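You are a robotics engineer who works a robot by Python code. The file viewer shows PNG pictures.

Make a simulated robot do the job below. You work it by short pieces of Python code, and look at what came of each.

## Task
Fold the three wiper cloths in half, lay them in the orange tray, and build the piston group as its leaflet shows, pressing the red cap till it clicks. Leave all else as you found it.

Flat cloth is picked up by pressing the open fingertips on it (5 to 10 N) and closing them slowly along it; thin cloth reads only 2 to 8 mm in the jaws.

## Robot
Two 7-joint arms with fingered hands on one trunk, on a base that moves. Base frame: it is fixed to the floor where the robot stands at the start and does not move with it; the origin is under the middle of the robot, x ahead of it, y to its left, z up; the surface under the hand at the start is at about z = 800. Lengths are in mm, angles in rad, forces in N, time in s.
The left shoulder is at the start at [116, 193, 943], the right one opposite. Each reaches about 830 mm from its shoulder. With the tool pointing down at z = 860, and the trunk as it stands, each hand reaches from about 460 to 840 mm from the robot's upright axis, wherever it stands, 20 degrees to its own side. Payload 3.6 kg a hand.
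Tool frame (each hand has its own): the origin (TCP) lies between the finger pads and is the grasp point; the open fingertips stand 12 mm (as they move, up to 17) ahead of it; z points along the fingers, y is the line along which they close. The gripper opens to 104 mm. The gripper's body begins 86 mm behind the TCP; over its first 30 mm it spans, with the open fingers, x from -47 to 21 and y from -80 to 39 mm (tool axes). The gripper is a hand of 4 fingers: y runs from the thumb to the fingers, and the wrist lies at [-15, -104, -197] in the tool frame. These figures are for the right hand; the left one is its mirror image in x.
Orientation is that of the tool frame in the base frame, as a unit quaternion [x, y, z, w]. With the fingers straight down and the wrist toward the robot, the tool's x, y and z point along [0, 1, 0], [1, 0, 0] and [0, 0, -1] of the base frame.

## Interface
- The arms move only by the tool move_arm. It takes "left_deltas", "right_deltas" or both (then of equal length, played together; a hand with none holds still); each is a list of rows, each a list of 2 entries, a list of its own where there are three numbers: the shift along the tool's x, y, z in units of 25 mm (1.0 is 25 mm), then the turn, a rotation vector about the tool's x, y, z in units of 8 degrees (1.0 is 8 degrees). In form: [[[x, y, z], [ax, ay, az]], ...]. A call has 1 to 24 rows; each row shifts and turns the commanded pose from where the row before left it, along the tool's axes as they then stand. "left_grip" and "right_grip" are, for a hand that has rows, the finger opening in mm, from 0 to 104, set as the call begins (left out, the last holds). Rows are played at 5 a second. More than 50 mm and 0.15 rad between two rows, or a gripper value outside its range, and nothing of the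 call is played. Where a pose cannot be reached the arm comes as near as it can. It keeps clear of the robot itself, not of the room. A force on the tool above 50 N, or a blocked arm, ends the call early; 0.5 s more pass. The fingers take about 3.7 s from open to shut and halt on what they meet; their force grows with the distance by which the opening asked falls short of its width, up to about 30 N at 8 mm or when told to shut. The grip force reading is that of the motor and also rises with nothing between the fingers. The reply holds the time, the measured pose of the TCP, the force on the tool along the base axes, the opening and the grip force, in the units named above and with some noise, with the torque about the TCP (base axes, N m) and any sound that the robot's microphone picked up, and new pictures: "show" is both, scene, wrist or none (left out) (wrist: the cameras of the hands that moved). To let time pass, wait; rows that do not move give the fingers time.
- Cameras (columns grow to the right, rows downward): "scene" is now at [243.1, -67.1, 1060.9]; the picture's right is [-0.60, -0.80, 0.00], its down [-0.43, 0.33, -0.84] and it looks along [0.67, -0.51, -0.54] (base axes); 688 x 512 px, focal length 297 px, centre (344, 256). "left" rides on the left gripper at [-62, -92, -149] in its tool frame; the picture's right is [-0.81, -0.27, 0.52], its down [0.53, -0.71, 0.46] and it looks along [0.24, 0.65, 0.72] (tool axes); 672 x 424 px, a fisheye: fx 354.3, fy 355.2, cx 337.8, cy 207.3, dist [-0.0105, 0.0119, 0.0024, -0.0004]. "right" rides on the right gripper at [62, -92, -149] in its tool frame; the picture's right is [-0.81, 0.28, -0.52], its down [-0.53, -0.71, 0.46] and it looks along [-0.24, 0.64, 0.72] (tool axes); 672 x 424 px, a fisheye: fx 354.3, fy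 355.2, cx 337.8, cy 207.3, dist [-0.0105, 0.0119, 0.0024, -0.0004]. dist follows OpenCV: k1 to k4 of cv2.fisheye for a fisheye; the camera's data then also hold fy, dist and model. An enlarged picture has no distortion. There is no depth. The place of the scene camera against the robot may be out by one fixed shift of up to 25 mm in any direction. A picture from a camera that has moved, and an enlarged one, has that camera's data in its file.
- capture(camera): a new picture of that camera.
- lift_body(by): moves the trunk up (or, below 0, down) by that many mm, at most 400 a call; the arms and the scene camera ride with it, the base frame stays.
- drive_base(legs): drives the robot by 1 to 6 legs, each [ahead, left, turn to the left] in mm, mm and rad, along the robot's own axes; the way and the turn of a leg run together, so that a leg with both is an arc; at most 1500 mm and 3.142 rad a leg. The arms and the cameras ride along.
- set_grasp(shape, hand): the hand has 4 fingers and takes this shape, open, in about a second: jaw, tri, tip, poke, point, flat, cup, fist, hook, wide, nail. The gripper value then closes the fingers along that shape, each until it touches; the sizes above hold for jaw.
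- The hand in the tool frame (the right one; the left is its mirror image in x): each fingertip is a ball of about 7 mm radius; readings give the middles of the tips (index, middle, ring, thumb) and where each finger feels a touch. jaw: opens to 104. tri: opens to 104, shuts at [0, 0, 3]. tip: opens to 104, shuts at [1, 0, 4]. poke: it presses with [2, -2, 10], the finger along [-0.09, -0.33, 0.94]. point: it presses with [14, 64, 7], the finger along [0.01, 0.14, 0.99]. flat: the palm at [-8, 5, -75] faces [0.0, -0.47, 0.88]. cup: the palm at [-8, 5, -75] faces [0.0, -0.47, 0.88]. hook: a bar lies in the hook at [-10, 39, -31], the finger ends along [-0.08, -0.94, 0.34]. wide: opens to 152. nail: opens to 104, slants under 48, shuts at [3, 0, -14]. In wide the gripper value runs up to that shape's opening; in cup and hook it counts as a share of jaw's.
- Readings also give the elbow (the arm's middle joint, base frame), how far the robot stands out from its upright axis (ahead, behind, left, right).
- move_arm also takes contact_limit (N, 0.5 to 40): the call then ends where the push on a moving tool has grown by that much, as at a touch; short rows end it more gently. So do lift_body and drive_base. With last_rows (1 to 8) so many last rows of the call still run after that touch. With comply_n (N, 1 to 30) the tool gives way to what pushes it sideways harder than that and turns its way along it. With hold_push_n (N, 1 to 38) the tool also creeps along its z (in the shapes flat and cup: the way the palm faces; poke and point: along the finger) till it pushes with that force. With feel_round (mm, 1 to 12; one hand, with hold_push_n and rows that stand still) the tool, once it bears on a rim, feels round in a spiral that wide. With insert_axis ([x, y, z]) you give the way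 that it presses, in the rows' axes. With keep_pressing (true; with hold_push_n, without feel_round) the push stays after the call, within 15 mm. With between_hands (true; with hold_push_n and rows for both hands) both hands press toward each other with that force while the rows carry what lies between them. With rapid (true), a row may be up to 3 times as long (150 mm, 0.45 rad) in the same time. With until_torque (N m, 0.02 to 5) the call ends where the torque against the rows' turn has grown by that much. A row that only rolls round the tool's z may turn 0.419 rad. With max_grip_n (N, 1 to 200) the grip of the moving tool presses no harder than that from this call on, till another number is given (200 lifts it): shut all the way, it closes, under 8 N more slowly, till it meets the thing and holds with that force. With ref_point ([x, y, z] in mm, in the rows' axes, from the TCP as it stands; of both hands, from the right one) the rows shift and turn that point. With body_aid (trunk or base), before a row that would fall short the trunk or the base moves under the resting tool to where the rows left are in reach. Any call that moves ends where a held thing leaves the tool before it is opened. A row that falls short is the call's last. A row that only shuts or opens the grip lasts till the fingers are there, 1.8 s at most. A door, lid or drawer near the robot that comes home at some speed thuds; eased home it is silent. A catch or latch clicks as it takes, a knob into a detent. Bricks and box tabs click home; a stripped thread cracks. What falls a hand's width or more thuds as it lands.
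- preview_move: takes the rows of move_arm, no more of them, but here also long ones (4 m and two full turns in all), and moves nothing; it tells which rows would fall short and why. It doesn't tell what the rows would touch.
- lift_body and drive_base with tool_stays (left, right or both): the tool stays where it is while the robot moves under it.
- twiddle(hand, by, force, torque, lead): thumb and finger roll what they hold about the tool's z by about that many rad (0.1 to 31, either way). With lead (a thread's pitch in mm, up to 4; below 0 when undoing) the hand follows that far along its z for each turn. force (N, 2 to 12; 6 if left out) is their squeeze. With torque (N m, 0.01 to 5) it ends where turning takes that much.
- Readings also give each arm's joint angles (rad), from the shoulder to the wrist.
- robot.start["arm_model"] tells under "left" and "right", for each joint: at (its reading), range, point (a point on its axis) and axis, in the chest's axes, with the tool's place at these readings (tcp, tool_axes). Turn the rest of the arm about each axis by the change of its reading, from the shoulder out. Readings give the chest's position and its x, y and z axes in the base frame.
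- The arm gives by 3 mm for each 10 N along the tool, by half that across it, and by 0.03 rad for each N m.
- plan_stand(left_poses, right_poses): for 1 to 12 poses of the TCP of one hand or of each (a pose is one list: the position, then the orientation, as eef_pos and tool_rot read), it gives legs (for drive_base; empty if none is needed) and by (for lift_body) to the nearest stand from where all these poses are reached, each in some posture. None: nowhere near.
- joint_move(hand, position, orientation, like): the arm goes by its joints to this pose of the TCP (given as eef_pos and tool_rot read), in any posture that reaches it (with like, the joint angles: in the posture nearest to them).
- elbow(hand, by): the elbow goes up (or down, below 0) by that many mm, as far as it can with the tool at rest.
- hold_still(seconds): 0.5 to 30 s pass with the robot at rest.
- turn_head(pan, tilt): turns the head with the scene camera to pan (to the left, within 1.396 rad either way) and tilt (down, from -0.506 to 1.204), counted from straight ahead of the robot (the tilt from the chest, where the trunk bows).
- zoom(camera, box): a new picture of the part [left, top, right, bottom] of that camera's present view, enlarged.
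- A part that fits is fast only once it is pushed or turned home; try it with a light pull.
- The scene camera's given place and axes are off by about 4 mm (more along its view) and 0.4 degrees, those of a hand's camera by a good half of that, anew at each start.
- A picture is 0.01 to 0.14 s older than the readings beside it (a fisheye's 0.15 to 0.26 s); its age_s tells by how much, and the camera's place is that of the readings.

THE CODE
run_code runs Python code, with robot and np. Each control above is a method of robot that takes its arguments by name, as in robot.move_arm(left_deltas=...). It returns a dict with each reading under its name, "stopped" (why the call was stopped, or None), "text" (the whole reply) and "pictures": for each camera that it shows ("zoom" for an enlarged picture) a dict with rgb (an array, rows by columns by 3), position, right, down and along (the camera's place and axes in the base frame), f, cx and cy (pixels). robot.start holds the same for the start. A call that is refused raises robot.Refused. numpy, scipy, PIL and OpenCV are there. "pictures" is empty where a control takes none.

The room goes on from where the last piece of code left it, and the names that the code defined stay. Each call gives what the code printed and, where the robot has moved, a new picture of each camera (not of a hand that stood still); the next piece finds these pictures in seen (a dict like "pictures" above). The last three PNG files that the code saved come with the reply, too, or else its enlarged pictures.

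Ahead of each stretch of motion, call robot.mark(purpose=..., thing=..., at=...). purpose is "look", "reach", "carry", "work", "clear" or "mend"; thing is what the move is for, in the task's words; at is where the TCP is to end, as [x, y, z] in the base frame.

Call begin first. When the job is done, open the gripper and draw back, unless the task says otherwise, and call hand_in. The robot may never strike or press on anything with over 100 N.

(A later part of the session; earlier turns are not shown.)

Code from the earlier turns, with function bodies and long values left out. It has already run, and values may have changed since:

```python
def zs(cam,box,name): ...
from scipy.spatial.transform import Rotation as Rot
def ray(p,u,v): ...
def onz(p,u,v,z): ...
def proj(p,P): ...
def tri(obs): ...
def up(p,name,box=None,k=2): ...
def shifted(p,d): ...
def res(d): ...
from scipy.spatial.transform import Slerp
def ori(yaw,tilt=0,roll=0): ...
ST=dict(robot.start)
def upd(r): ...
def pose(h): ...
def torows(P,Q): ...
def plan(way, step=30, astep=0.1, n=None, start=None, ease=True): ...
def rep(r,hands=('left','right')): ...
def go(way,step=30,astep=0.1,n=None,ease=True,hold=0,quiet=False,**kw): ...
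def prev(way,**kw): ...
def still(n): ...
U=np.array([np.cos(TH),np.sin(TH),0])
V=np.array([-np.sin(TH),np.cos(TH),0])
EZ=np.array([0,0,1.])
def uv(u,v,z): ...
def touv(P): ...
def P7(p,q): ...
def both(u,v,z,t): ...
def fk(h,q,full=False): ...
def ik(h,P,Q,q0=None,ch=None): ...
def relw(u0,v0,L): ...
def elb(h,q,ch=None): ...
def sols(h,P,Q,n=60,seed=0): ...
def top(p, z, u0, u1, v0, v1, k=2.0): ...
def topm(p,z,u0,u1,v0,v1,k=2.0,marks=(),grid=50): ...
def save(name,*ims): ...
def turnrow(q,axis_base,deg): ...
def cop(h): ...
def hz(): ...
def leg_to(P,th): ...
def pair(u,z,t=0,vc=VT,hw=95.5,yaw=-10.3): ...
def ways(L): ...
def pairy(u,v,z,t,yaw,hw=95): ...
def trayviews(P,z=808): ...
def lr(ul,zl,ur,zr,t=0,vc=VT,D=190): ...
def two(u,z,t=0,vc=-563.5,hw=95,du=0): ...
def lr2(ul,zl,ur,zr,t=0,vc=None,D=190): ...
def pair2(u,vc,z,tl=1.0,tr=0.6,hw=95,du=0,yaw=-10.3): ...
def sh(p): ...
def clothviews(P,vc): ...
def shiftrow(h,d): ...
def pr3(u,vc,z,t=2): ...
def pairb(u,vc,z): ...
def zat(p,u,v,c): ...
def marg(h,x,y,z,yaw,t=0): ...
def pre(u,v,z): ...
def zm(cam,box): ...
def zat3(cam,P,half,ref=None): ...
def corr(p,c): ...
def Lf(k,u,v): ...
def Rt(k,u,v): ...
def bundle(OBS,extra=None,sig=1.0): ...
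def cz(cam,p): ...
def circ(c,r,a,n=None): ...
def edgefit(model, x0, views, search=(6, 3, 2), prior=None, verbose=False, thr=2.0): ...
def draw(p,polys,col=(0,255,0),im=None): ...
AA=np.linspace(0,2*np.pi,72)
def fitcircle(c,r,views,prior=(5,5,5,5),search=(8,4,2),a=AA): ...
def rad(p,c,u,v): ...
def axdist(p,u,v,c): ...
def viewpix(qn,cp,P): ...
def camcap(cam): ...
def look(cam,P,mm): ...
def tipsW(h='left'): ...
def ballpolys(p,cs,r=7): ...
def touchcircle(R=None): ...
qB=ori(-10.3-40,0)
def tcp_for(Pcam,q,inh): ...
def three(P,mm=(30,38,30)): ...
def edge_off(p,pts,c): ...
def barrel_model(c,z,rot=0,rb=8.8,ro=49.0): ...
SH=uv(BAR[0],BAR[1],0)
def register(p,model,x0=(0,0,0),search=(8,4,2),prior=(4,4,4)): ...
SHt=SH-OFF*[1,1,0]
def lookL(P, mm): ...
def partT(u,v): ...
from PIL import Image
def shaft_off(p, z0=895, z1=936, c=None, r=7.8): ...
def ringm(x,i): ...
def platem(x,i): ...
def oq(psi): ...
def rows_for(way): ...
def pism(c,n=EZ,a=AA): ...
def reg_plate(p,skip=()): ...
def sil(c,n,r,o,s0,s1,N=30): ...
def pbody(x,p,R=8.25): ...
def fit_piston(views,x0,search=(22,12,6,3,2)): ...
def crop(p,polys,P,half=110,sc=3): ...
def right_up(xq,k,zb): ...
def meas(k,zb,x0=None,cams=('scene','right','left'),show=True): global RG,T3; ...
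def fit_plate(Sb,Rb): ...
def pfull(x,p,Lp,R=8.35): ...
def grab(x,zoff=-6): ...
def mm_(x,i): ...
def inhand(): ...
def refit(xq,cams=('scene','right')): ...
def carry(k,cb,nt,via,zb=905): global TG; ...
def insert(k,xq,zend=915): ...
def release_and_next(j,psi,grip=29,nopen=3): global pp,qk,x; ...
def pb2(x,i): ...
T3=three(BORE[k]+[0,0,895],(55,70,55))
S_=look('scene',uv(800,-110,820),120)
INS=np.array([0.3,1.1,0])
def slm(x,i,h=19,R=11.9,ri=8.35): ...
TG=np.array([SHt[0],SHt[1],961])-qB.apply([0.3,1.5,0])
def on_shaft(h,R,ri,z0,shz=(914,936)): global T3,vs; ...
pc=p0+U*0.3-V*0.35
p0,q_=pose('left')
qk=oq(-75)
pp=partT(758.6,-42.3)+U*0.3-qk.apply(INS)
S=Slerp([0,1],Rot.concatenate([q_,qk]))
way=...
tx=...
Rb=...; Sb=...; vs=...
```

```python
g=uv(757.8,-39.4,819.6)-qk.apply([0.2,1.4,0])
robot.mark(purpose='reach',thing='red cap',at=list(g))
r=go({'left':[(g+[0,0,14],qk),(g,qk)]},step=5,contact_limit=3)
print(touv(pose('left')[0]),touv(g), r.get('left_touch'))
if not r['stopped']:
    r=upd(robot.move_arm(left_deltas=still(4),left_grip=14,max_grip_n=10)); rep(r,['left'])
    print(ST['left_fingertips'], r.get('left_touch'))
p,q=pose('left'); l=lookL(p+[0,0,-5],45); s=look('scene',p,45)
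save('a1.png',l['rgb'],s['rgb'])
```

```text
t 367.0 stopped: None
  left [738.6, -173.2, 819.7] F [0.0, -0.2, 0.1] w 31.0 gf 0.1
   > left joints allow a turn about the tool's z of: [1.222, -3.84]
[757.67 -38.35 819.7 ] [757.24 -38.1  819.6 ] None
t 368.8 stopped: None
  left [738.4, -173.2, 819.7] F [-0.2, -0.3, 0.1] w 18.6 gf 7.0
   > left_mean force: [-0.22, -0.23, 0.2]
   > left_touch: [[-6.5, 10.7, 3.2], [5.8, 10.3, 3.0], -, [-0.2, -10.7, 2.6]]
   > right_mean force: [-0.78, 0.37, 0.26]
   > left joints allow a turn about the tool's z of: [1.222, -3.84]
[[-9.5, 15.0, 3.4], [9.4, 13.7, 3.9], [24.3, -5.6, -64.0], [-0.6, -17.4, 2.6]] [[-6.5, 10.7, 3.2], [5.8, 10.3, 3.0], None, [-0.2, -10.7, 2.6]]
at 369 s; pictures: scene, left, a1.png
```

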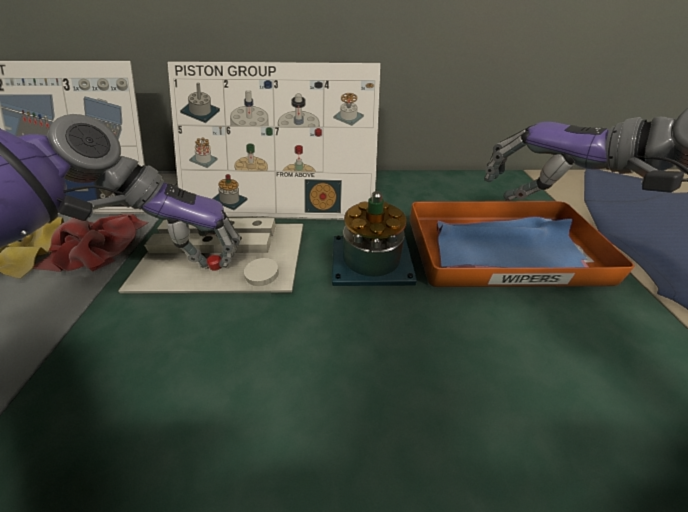

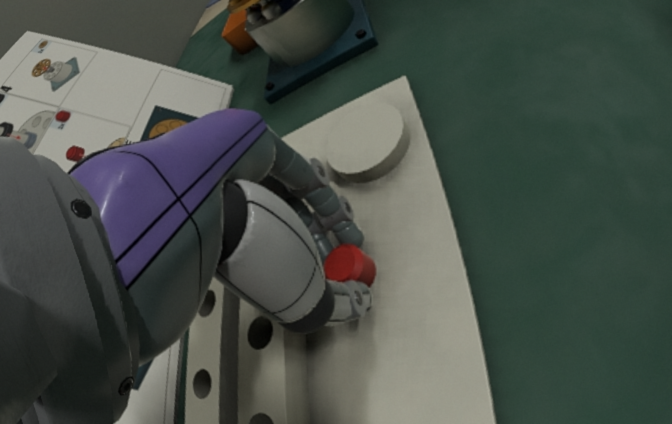

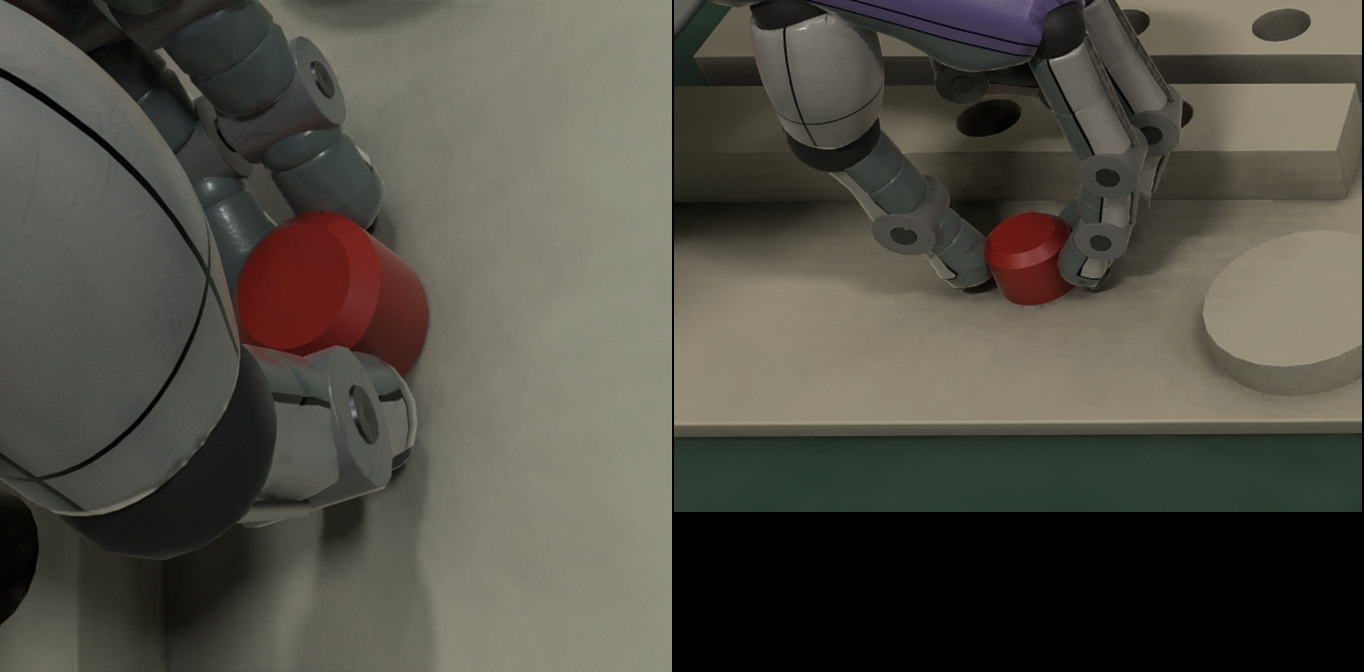

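```python
p0,_=pose('left'); qC=oq(-68)
TG=np.array([SHt[0],SHt[1],959])-qC.apply([0.0,1.3,0])
robot.mark(purpose='carry',thing='red cap',at=[TG[0],TG[1],942])
way=[(p0+[0,0,26],qk),(uv(762,-90,915),oq(-73)),(uv(774,-255,974),oq(-69)),(TG+[0,0,11],qC),(TG,qC)]
r=go({'left':way},step=28,hold=2); print(touv(TG),touv(pose('left')[0]))
def cap_on(z0,shz=(931,939),show=True):
    global T3,vs
    T3=three(np.array([SH[0],SH[1],940]),(40,45,40)); vs=[]
    for kk in ('scene','right'):
        if shz:
            xo,n=shaft_off(T3[kk],*shz); print(kk,xo); vs.append(shifted(T3[kk],-n*xo[0]))
        else: vs.append(T3[kk])
    def m(x,i):
        c=uv(*x[:3]); n=EZ+U*x[3]+V*x[4]; n/=np.linalg.norm(n); o=vs[i]['position']
        d=touv(o)-touv(c); a0=np.arctan2(d[1],d[0])
        return [circ(c,12.0,a0+np.linspace(-1.4,1.4,40),n),circ(c+n*15,12.0,a0+np.linspace(-1.5,1.5,40),n),circ(c+n*18.4,9.0,AA,n)]+sil(c,n,12.0,o,1,14,12)
    x=edgefit(m,[*touv(SH)[:2],z0,0,0],vs,(14,8,4,2),(3,3,3,.06,.06),True,thr=1.0); print('off',x[:2]-touv(SH)[:2],x[2],x[3:]*100)
    c=uv(*x[:3]); top=[circ(np.array([SH[0],SH[1],940.1]),7.8,AA)] if shz else []
    save('a1.png',crop(vs[0],m(x,0)+top,c+[0,0,0],100,4),crop(vs[1],m(x,1)+top,c+[0,0,0],200,2))
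    return x
xc=cap_on(947.5)
```

```text
t 372.3 stopped: None
  left [710.4, -446.8, 960.2] F [-0.3, -0.7, 0.1] w 18.3 gf 6.5
   > left_mean force: [-0.3, -0.65, -0.07]
   > left_touch: [[-5.7, 10.9, 2.1], [6.5, 10.0, 2.8], -, [0.0, -11.8, 3.2]]
   > right_mean force: [-0.94, 0.42, 0.13]
   > left joints allow a turn about the tool's z of: [0.698, -2.443]
[ 778.04 -312.58  959.  ] [ 778.84 -312.58  960.2 ]
scene [-0.59  8.78]
right [-0.43  7.99]
  rms 0.6 n 273
off [ 0.06 -1.04] 949.0088645211996 [0.47 5.1 ]
at 372 s; pictures: scene, left, a1.png
```

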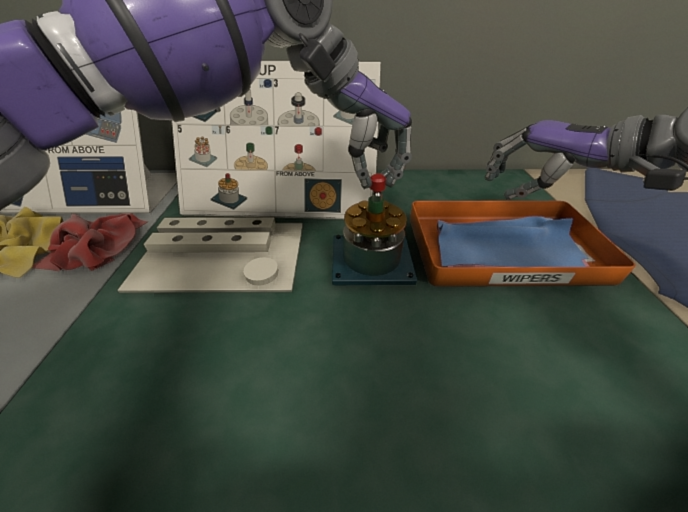

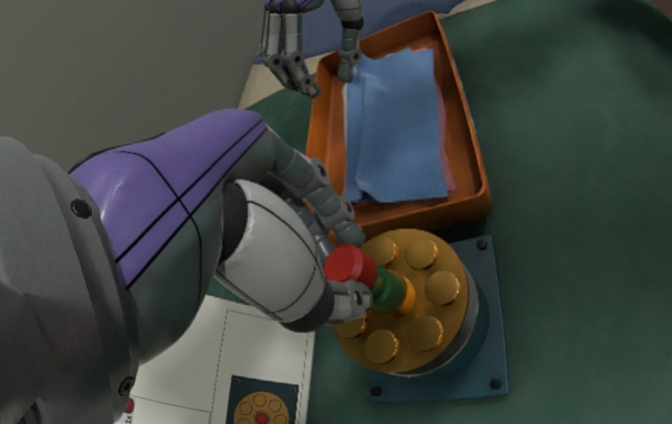

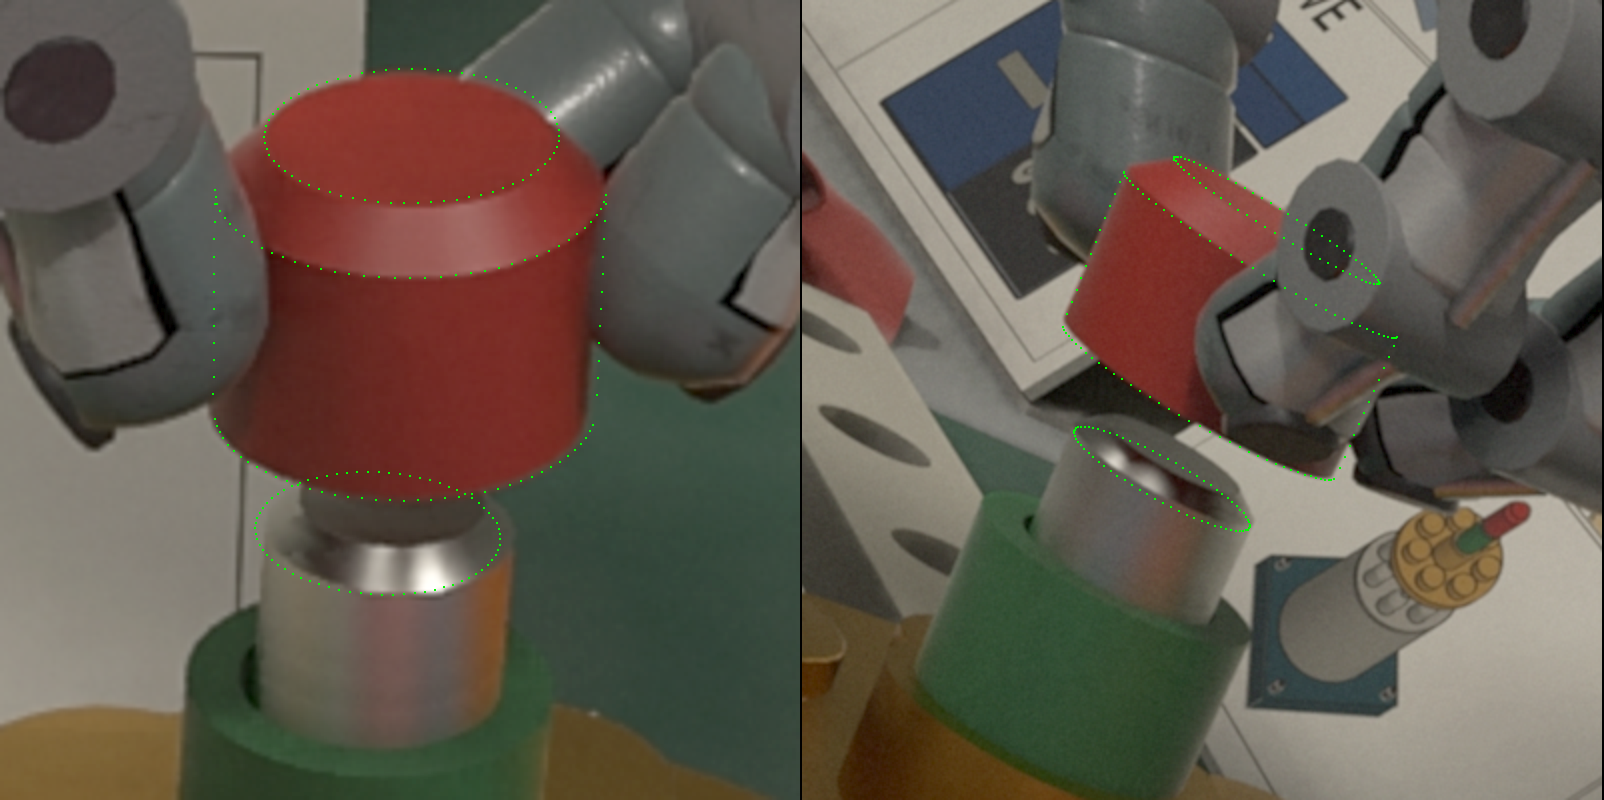

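```python
p0,q_=pose('left')
pc=p0+V*0.3-U*0.1
robot.mark(purpose='carry',thing='red cap',at=[pc[0],pc[1],941])
r=go({'left':[(np.r_[pc[:2],955],q_),(np.r_[pc[:2],938],q_)]},step=2.5,contact_limit=4)
print(touv(pose('left')[0]))
xc=cap_on(949-(960.2-pose('left')[0][2]),shz=None)
```

```text
t 375.0 stopped: stopped in row 11 (left hand): the force on the tool changed by as much as was asked; the commanded pose now lies on the row's line, as far along as the tool got
  left [710.2, -446.7, 943.2] F [0.0, -0.7, 1.5] w 17.4 gf 10.2
   > left_touch: [[-6.4, 10.8, 2.6], [5.2, 11.0, 3.2], -, [1.2, -10.7, 2.0]]
   > left joints allow a turn about the tool's z of: [0.698, -2.443]
   > stopped in row 11 (left hand): the force on the tool changed by as much as was asked; the commanded pose now lies on the row's line, as far along as the tool got
[ 778.63 -312.52  943.2 ]
  rms 0.62 n 294
off [-0.22  0.2 ] 932.724379674831 [0.95 0.86]
at 375 s; pictures: scene, left, a1.png
```

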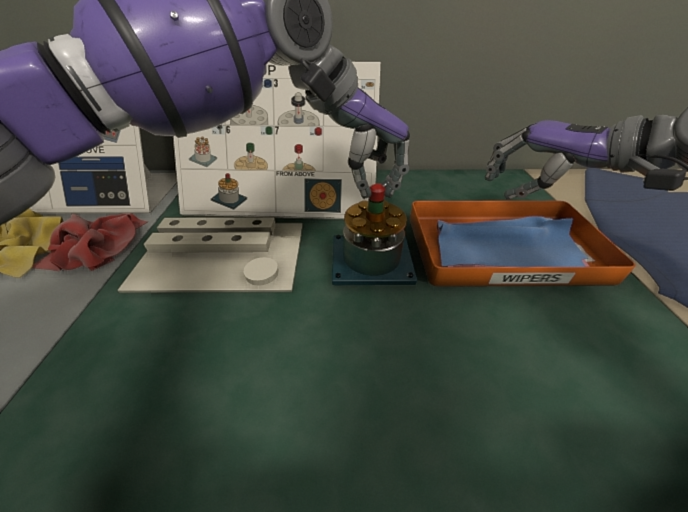

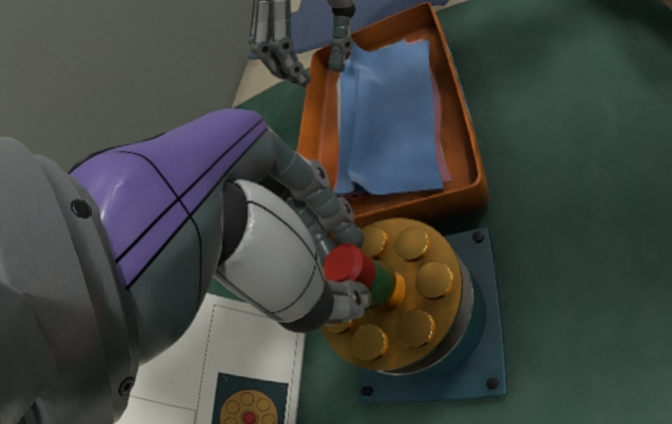

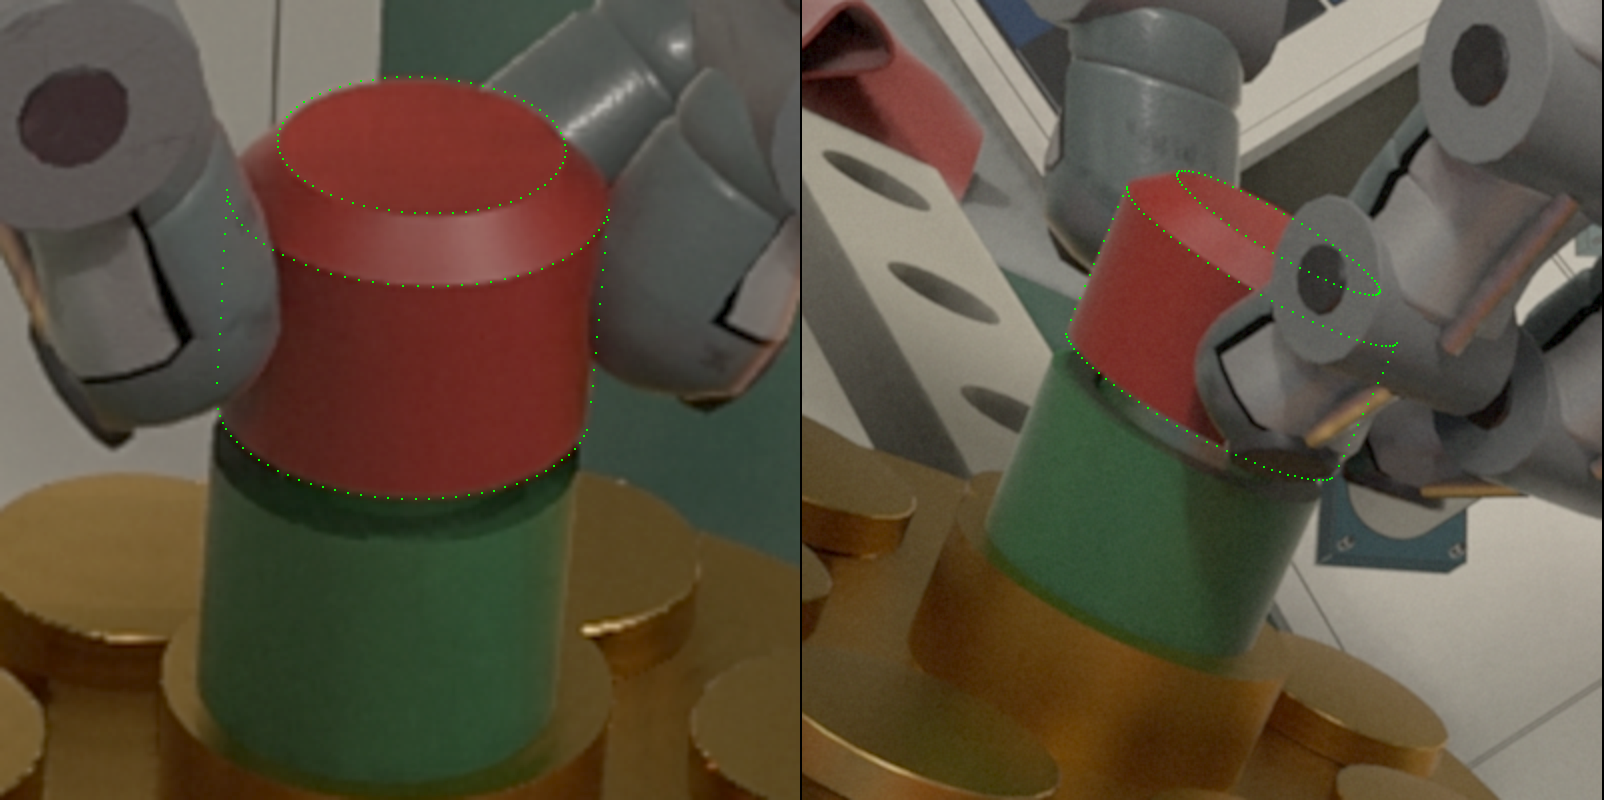

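```python
p0,q_=pose('left')
robot.mark(purpose='work',thing='red cap',at=[p0[0],p0[1],940])
r=upd(robot.move_arm(left_deltas=still(3),left_grip=10,max_grip_n=24)); rep(r,['left'])
r=upd(robot.move_arm(left_deltas=still(8),hold_push_n=20)); rep(r,['left'])
print(ST['left_fingertips'])
xc=cap_on(931,shz=None)
```

```text
t 376.1 stopped: None
  left [710.1, -446.7, 942.7] F [-0.1, -0.3, 0.7] w 16.5 gf 16.2
   > left_mean force: [-0.16, -0.41, 1.04]
   > left_touch: [[-7.0, 11.0, 3.5], [5.8, 9.1, 4.5], -, [1.3, -10.8, 1.8]]
   > right_mean force: [-0.86, 0.4, 0.09]
   > left joints allow a turn about the tool's z of: [0.698, -2.443]
t 377.9 stopped: None
  left [710.1, -447.0, 938.5] F [-1.3, 1.8, 19.6] w 16.5 gf 23.8
   > left_mean force: [-0.64, 0.29, 14.64]
   > left_touch: [[-6.8, 9.6, 2.8], [7.9, 9.7, 3.9], -, [-1.0, -10.7, 1.7]]
   > right_mean force: [-0.81, 0.44, 0.07]
   > left joints allow a turn about the tool's z of: [0.698, -2.443]
   > heard: snap
[[-9.6, 14.4, 2.9], [10.2, 13.0, 3.2], [24.9, -4.7, -65.3], [-0.4, -16.2, 1.6]]
  rms 0.54 n 297
off [-0.34  0.11] 931.2862911457825 [ 1.73 -0.54]
at 378 s; pictures: scene, left, a1.png
```

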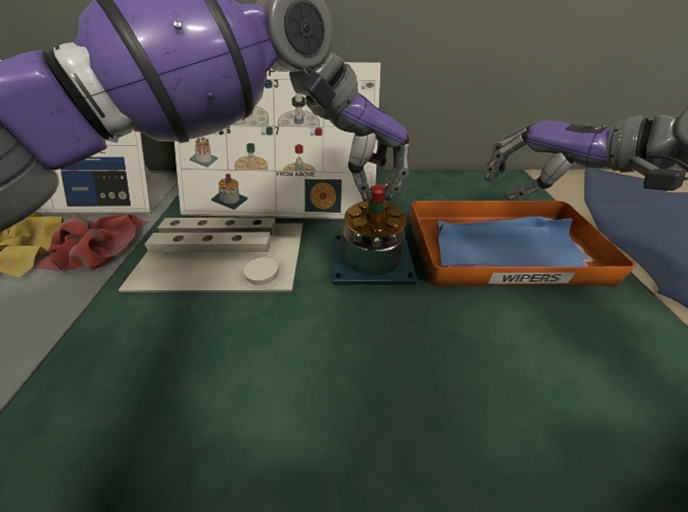

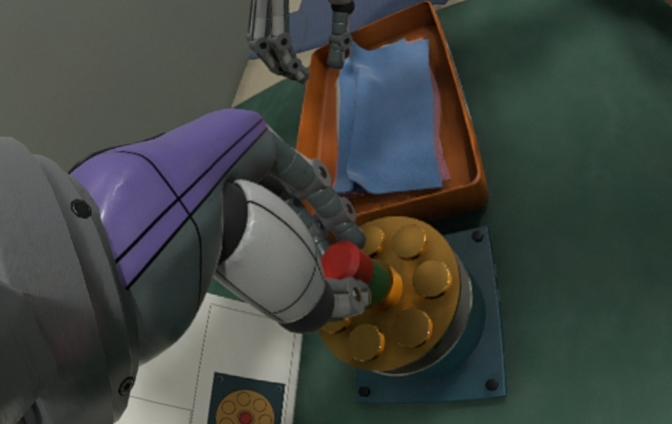

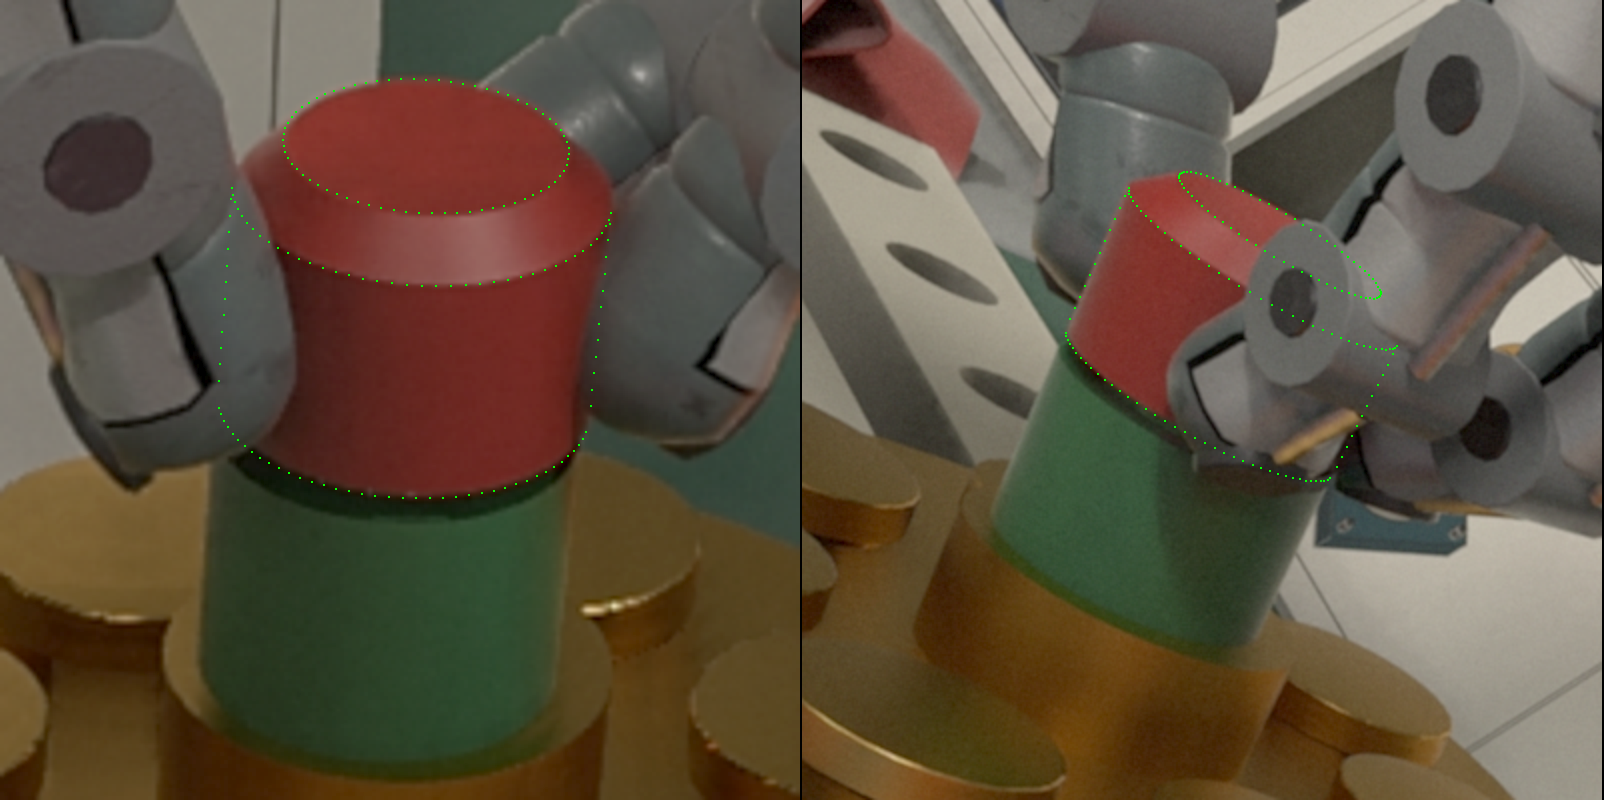

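```python
robot.mark(purpose='work',thing='red cap',at=[p0[0],p0[1],942])
for i in range(14):
    fz=ST['left_ft_force'][2]
    if fz<-3.2: break
    st=float(np.clip((fz+4.0)*0.3,0.6,3.0))
    r=upd(robot.move_arm(left_deltas=[[[0,0,-st/25],[0,0,0]]]))
    print(round(st,2),ST['left_eef_pos'],ST['left_ft_force'],ST['left_grip_force'],r['stopped'],[ln for ln in r['text'].split('\n') if 'heard' in ln])
    if ST['left_eef_pos'][2]>944: break
xc=cap_on(931,shz=None)
```

```text
3.0 [710.1, -447.0, 939.0] [0.0, 0.2, 15.2] 23.4 None []
3.0 [710.1, -446.9, 939.2] [0.3, -1.1, 11.6] 22.8 None []
3.0 [710.1, -446.6, 939.7] [0.3, -1.7, 5.7] 22.0 None []
2.91 [710.2, -446.7, 940.0] [0.2, -0.8, 2.9] 22.3 None []
2.07 [710.3, -446.4, 940.2] [0.1, -2.1, 0.0] 22.4 None []
1.2 [710.3, -446.4, 940.5] [-0.8, -1.0, -3.7] 21.5 None []
  rms 0.58 n 295
off [-0.25  0.09] 931.2796675709187 [ 1.61 -0.78]
at 381 s; pictures: scene, a1.png
```

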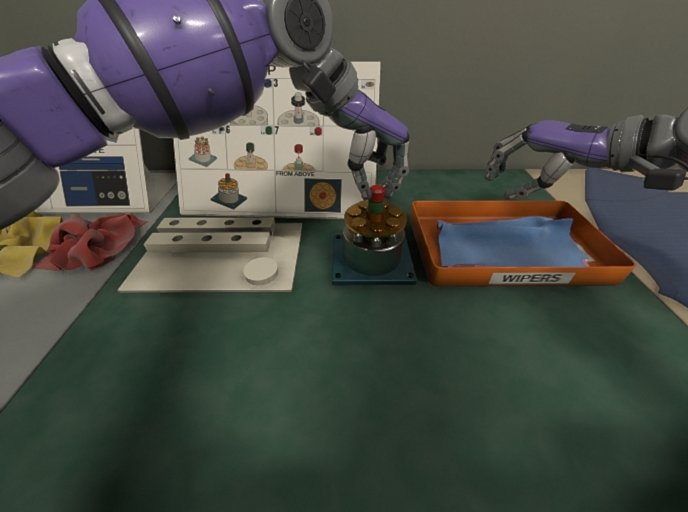

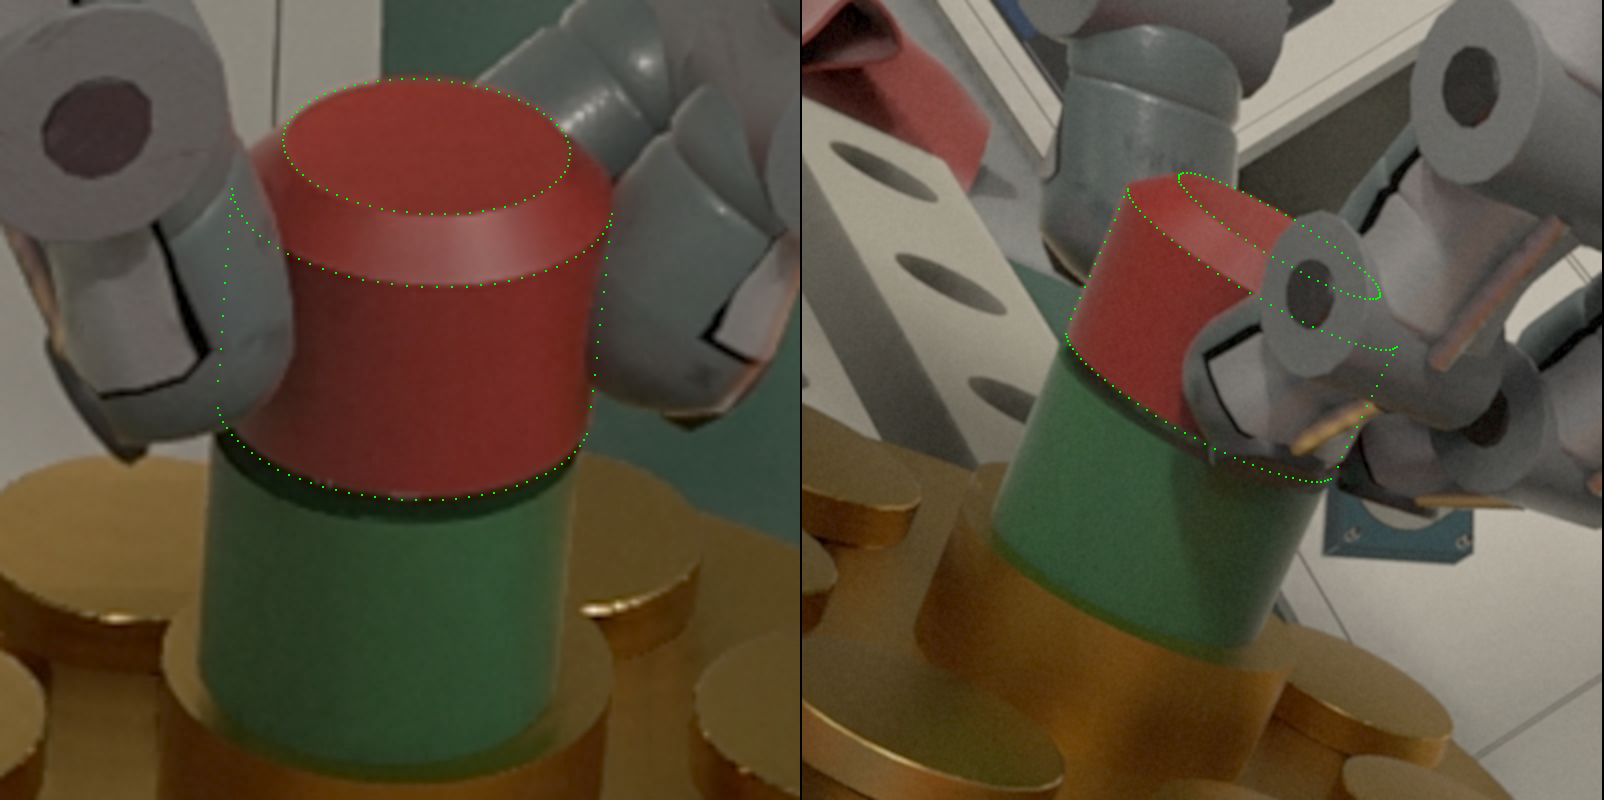

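```python
a=zm('scene',[172,150,287,236]); save('a1.png',np.array(Image.fromarray(a['rgb']).resize((1376,1024),Image.LANCZOS)))
b_=zm('scene',[405,150,635,321]); save('a2.png',np.array(Image.fromarray(b_['rgb']).resize((1376,1024),Image.LANCZOS)))
c_=zm('left',[295,0,505,230]); save('a3.png',c_['rgb'])
```

```text
at 381 s; pictures: a1.png, a2.png, a3.png
```

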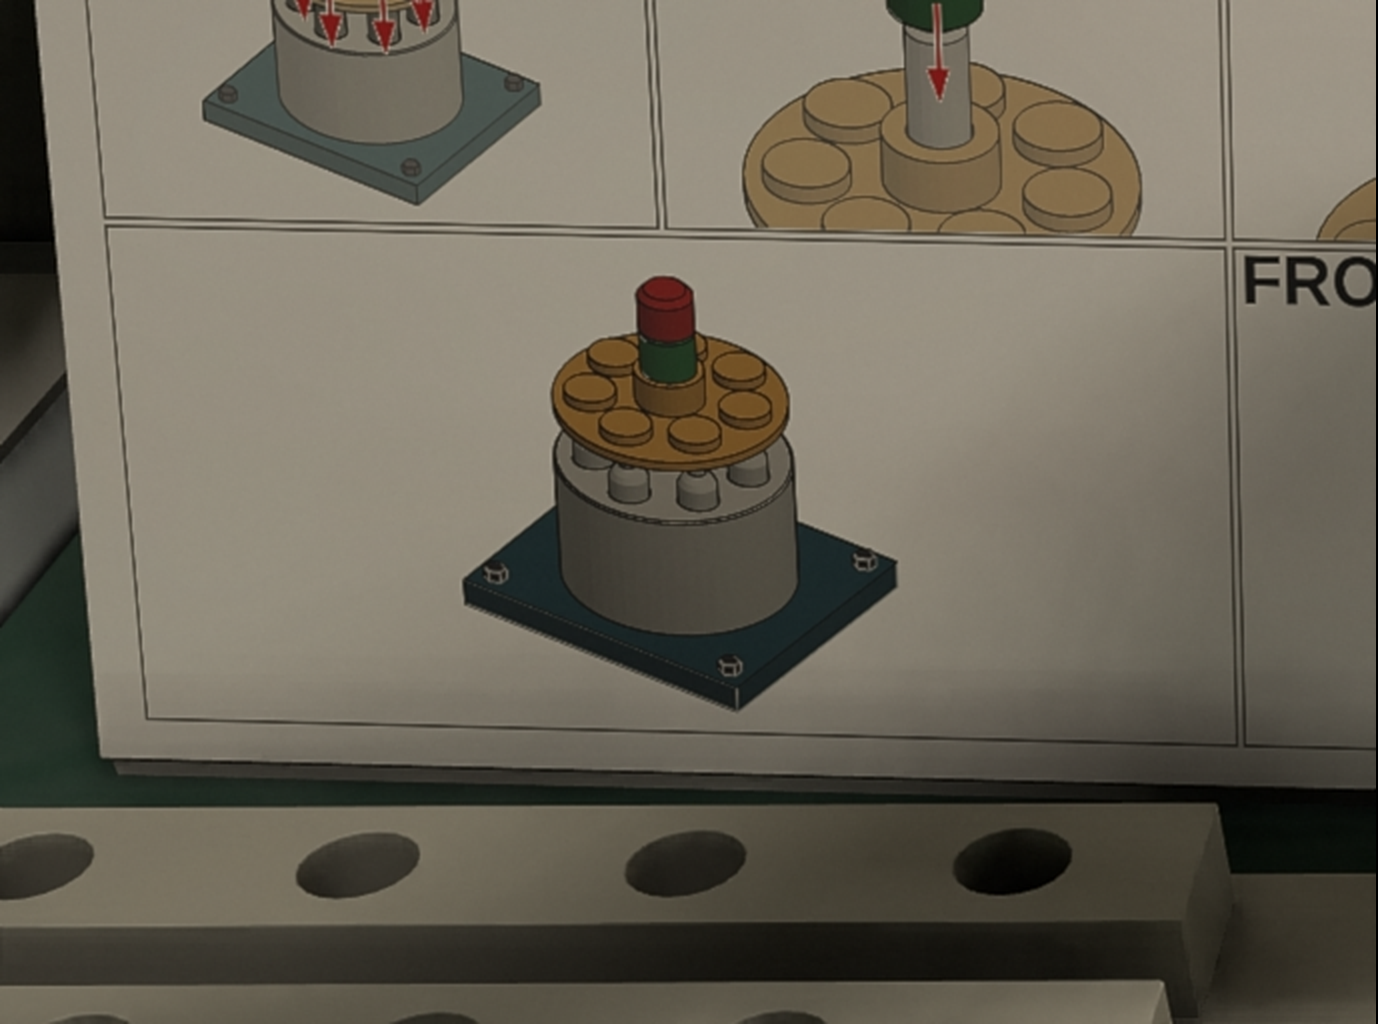

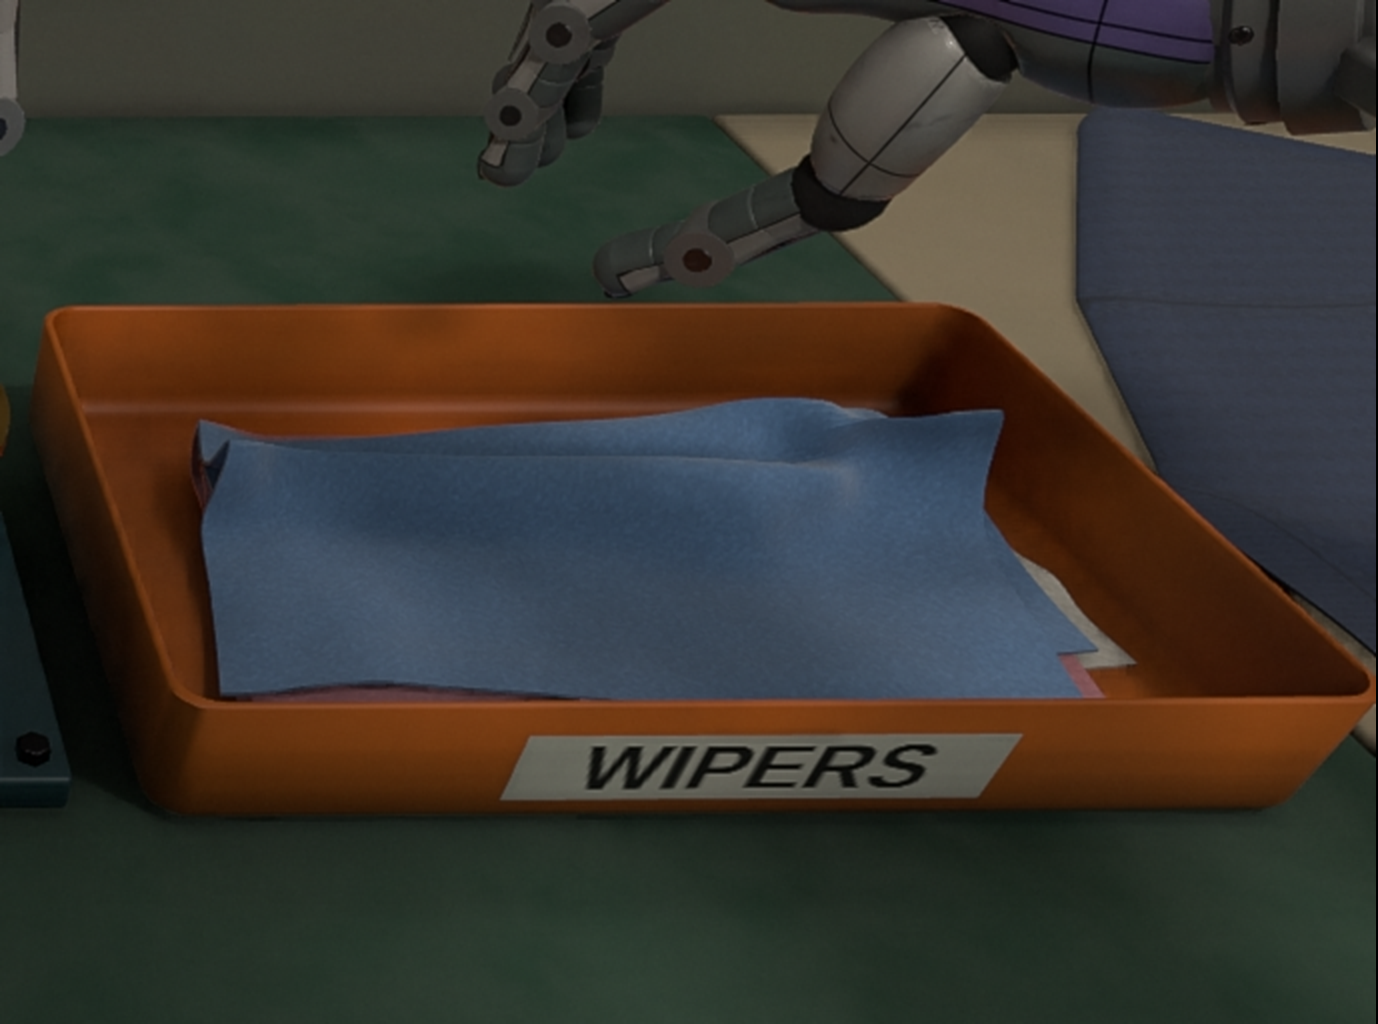

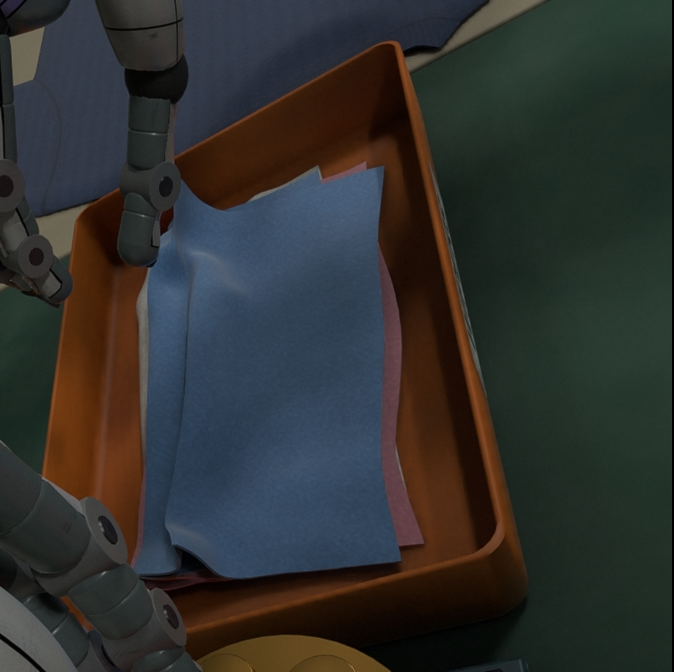

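```python
p0,q_=pose('left'); pr,qr=pose('right')
print(touv(pr))
Le=uv(640,-130,1000); Re=pr-U*170+V*(-10)+[0,0,70]
qe=oq(-35)
S=Slerp([0,1],Rot.concatenate([q_,qe]))
wayL=[(p0+[0,0,18],q_),(p0+[0,0,36]-U*3+V*4,q_),(uv(720,-245,998),S(.45)),(Le,qe)]
wayR=[(pr+[0,0,8]-U*3,qr),(pr+[0,0,22]-U*14,qr),(pr-U*80+[0,0,55],qr),(Re,qr)]
d=plan({'left':wayL,'right':wayR},28); tx=robot.preview_move(**d)['text']; print(tx)
if tx.startswith('every'):
    robot.mark(purpose='clear',thing='red cap',at=list(Le))
    r=upd(robot.move_arm(left_deltas=still(4),left_grip=40)); rep(r,['left'])
    if ST['left_gripper_width']>32 and not r.get('left_touch'):
        p0,q_=pose('left')
        wayL=[(p0+[0,0,18],q_),(p0+[0,0,36]-U*3+V*4,q_),(uv(720,-245,998),S(.45)),(Le,qe)]
        r=go({'left':wayL,'right':wayR},step=28,hold=1,left_grip=90,right_grip=90)
        Sb=look('scene',np.array([SH[0],SH[1],890]),75)
        save('a1.png',np.array(Image.fromarray(Sb['rgb']).resize((1376,1024),Image.LANCZOS)))
```

```text
[ 825.78 -523.89  928.9 ]
every row is in reach
left fingertips at the last pose, as now bent (base frame): [[610.0, -259.0, 998.0], [621.0, -245.0, 997.0], [620.0, -222.0, 1066.0], [595.0, -232.0, 999.0]]
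right fingertips at the last pose, as now bent (base frame): [[562.0, -626.0, 1005.0], [572.0, -640.0, 1005.0], [580.0, -656.0, 1008.0], [536.0, -651.0, 986.0]]
t 383.4 stopped: None
  left [710.3, -446.4, 940.5] F [-0.4, -0.2, 0.4] w 41.2 gf 0.0
   > left_mean force: [-0.39, -0.19, 0.45]
   > right_mean force: [-0.76, 0.3, 0.28]
   > left joints allow a turn about the tool's z of: [0.698, -2.443]
t 386.3 stopped: None
  left [605.7, -242.2, 1001.3] F [0.1, -0.3, 0.1] w 89.9 gf 0.0
  right [549.7, -642.5, 999.0] F [-0.8, 0.2, 0.1] w 89.9 gf 0.1
   > left joints allow a turn about the tool's z of: [3.316, -2.618]
   > right joints allow a turn about the tool's z of: [2.967, -2.967]
at 386 s; pictures: scene, right, left, a1.png
```

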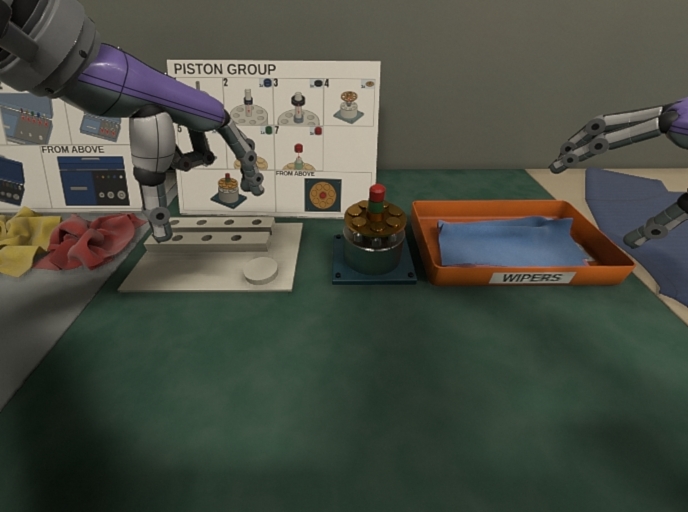

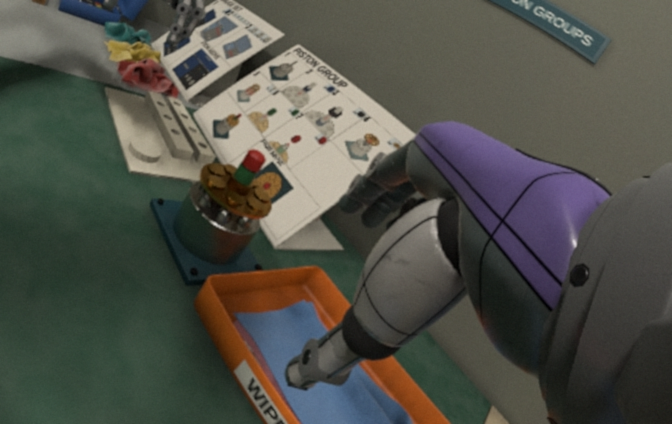

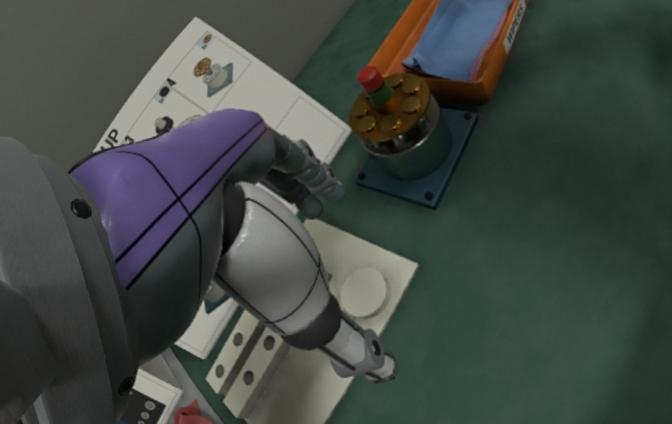

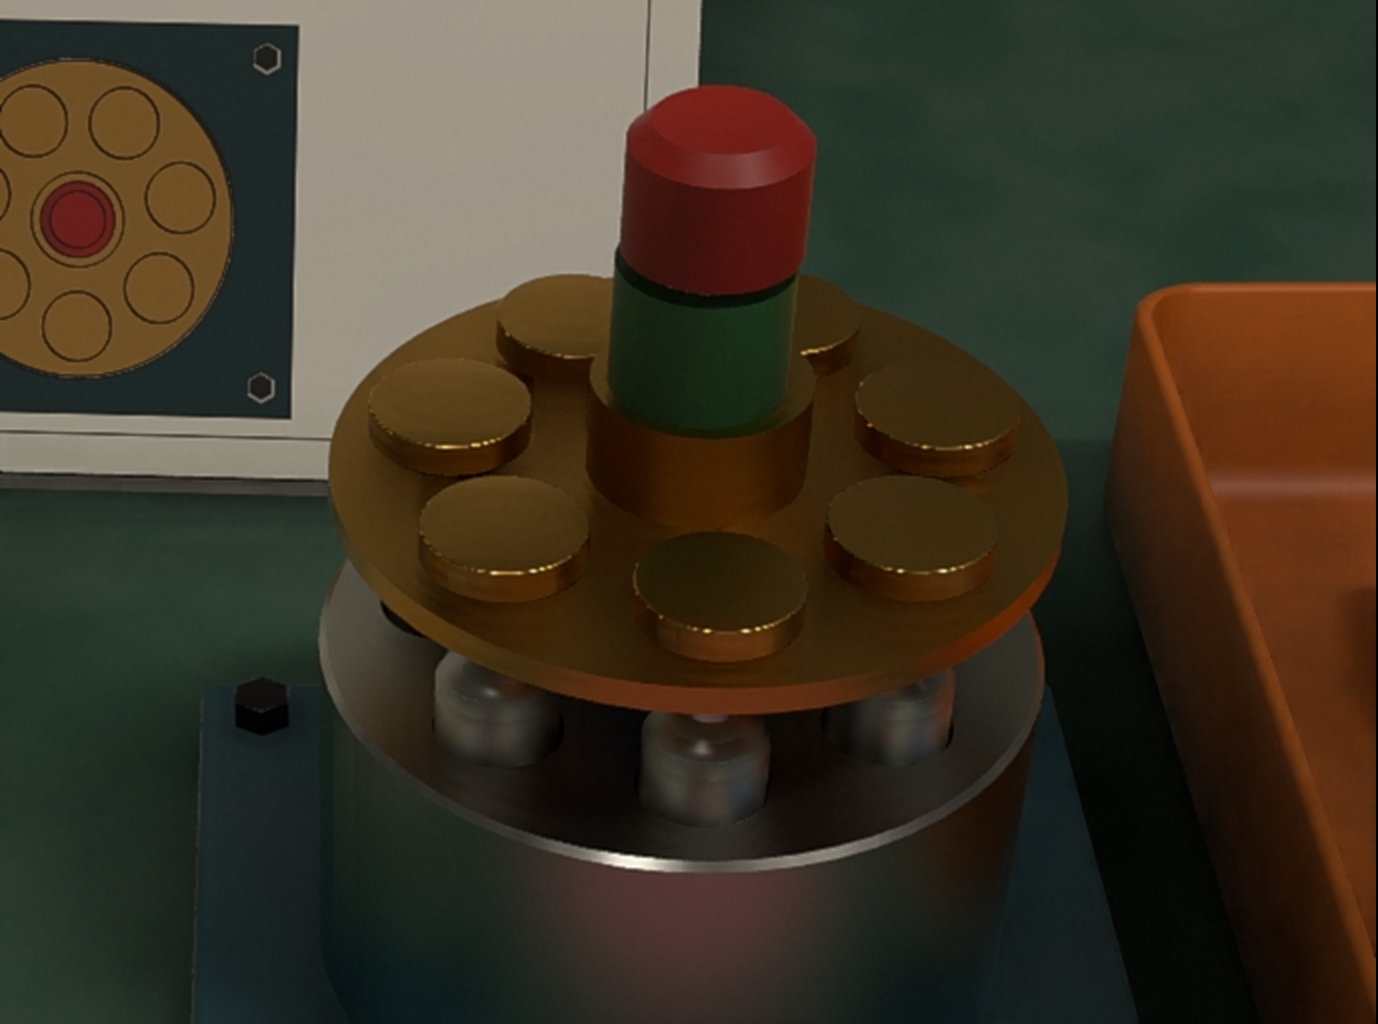

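Request:
hand_in()

```text
Handed in.
```

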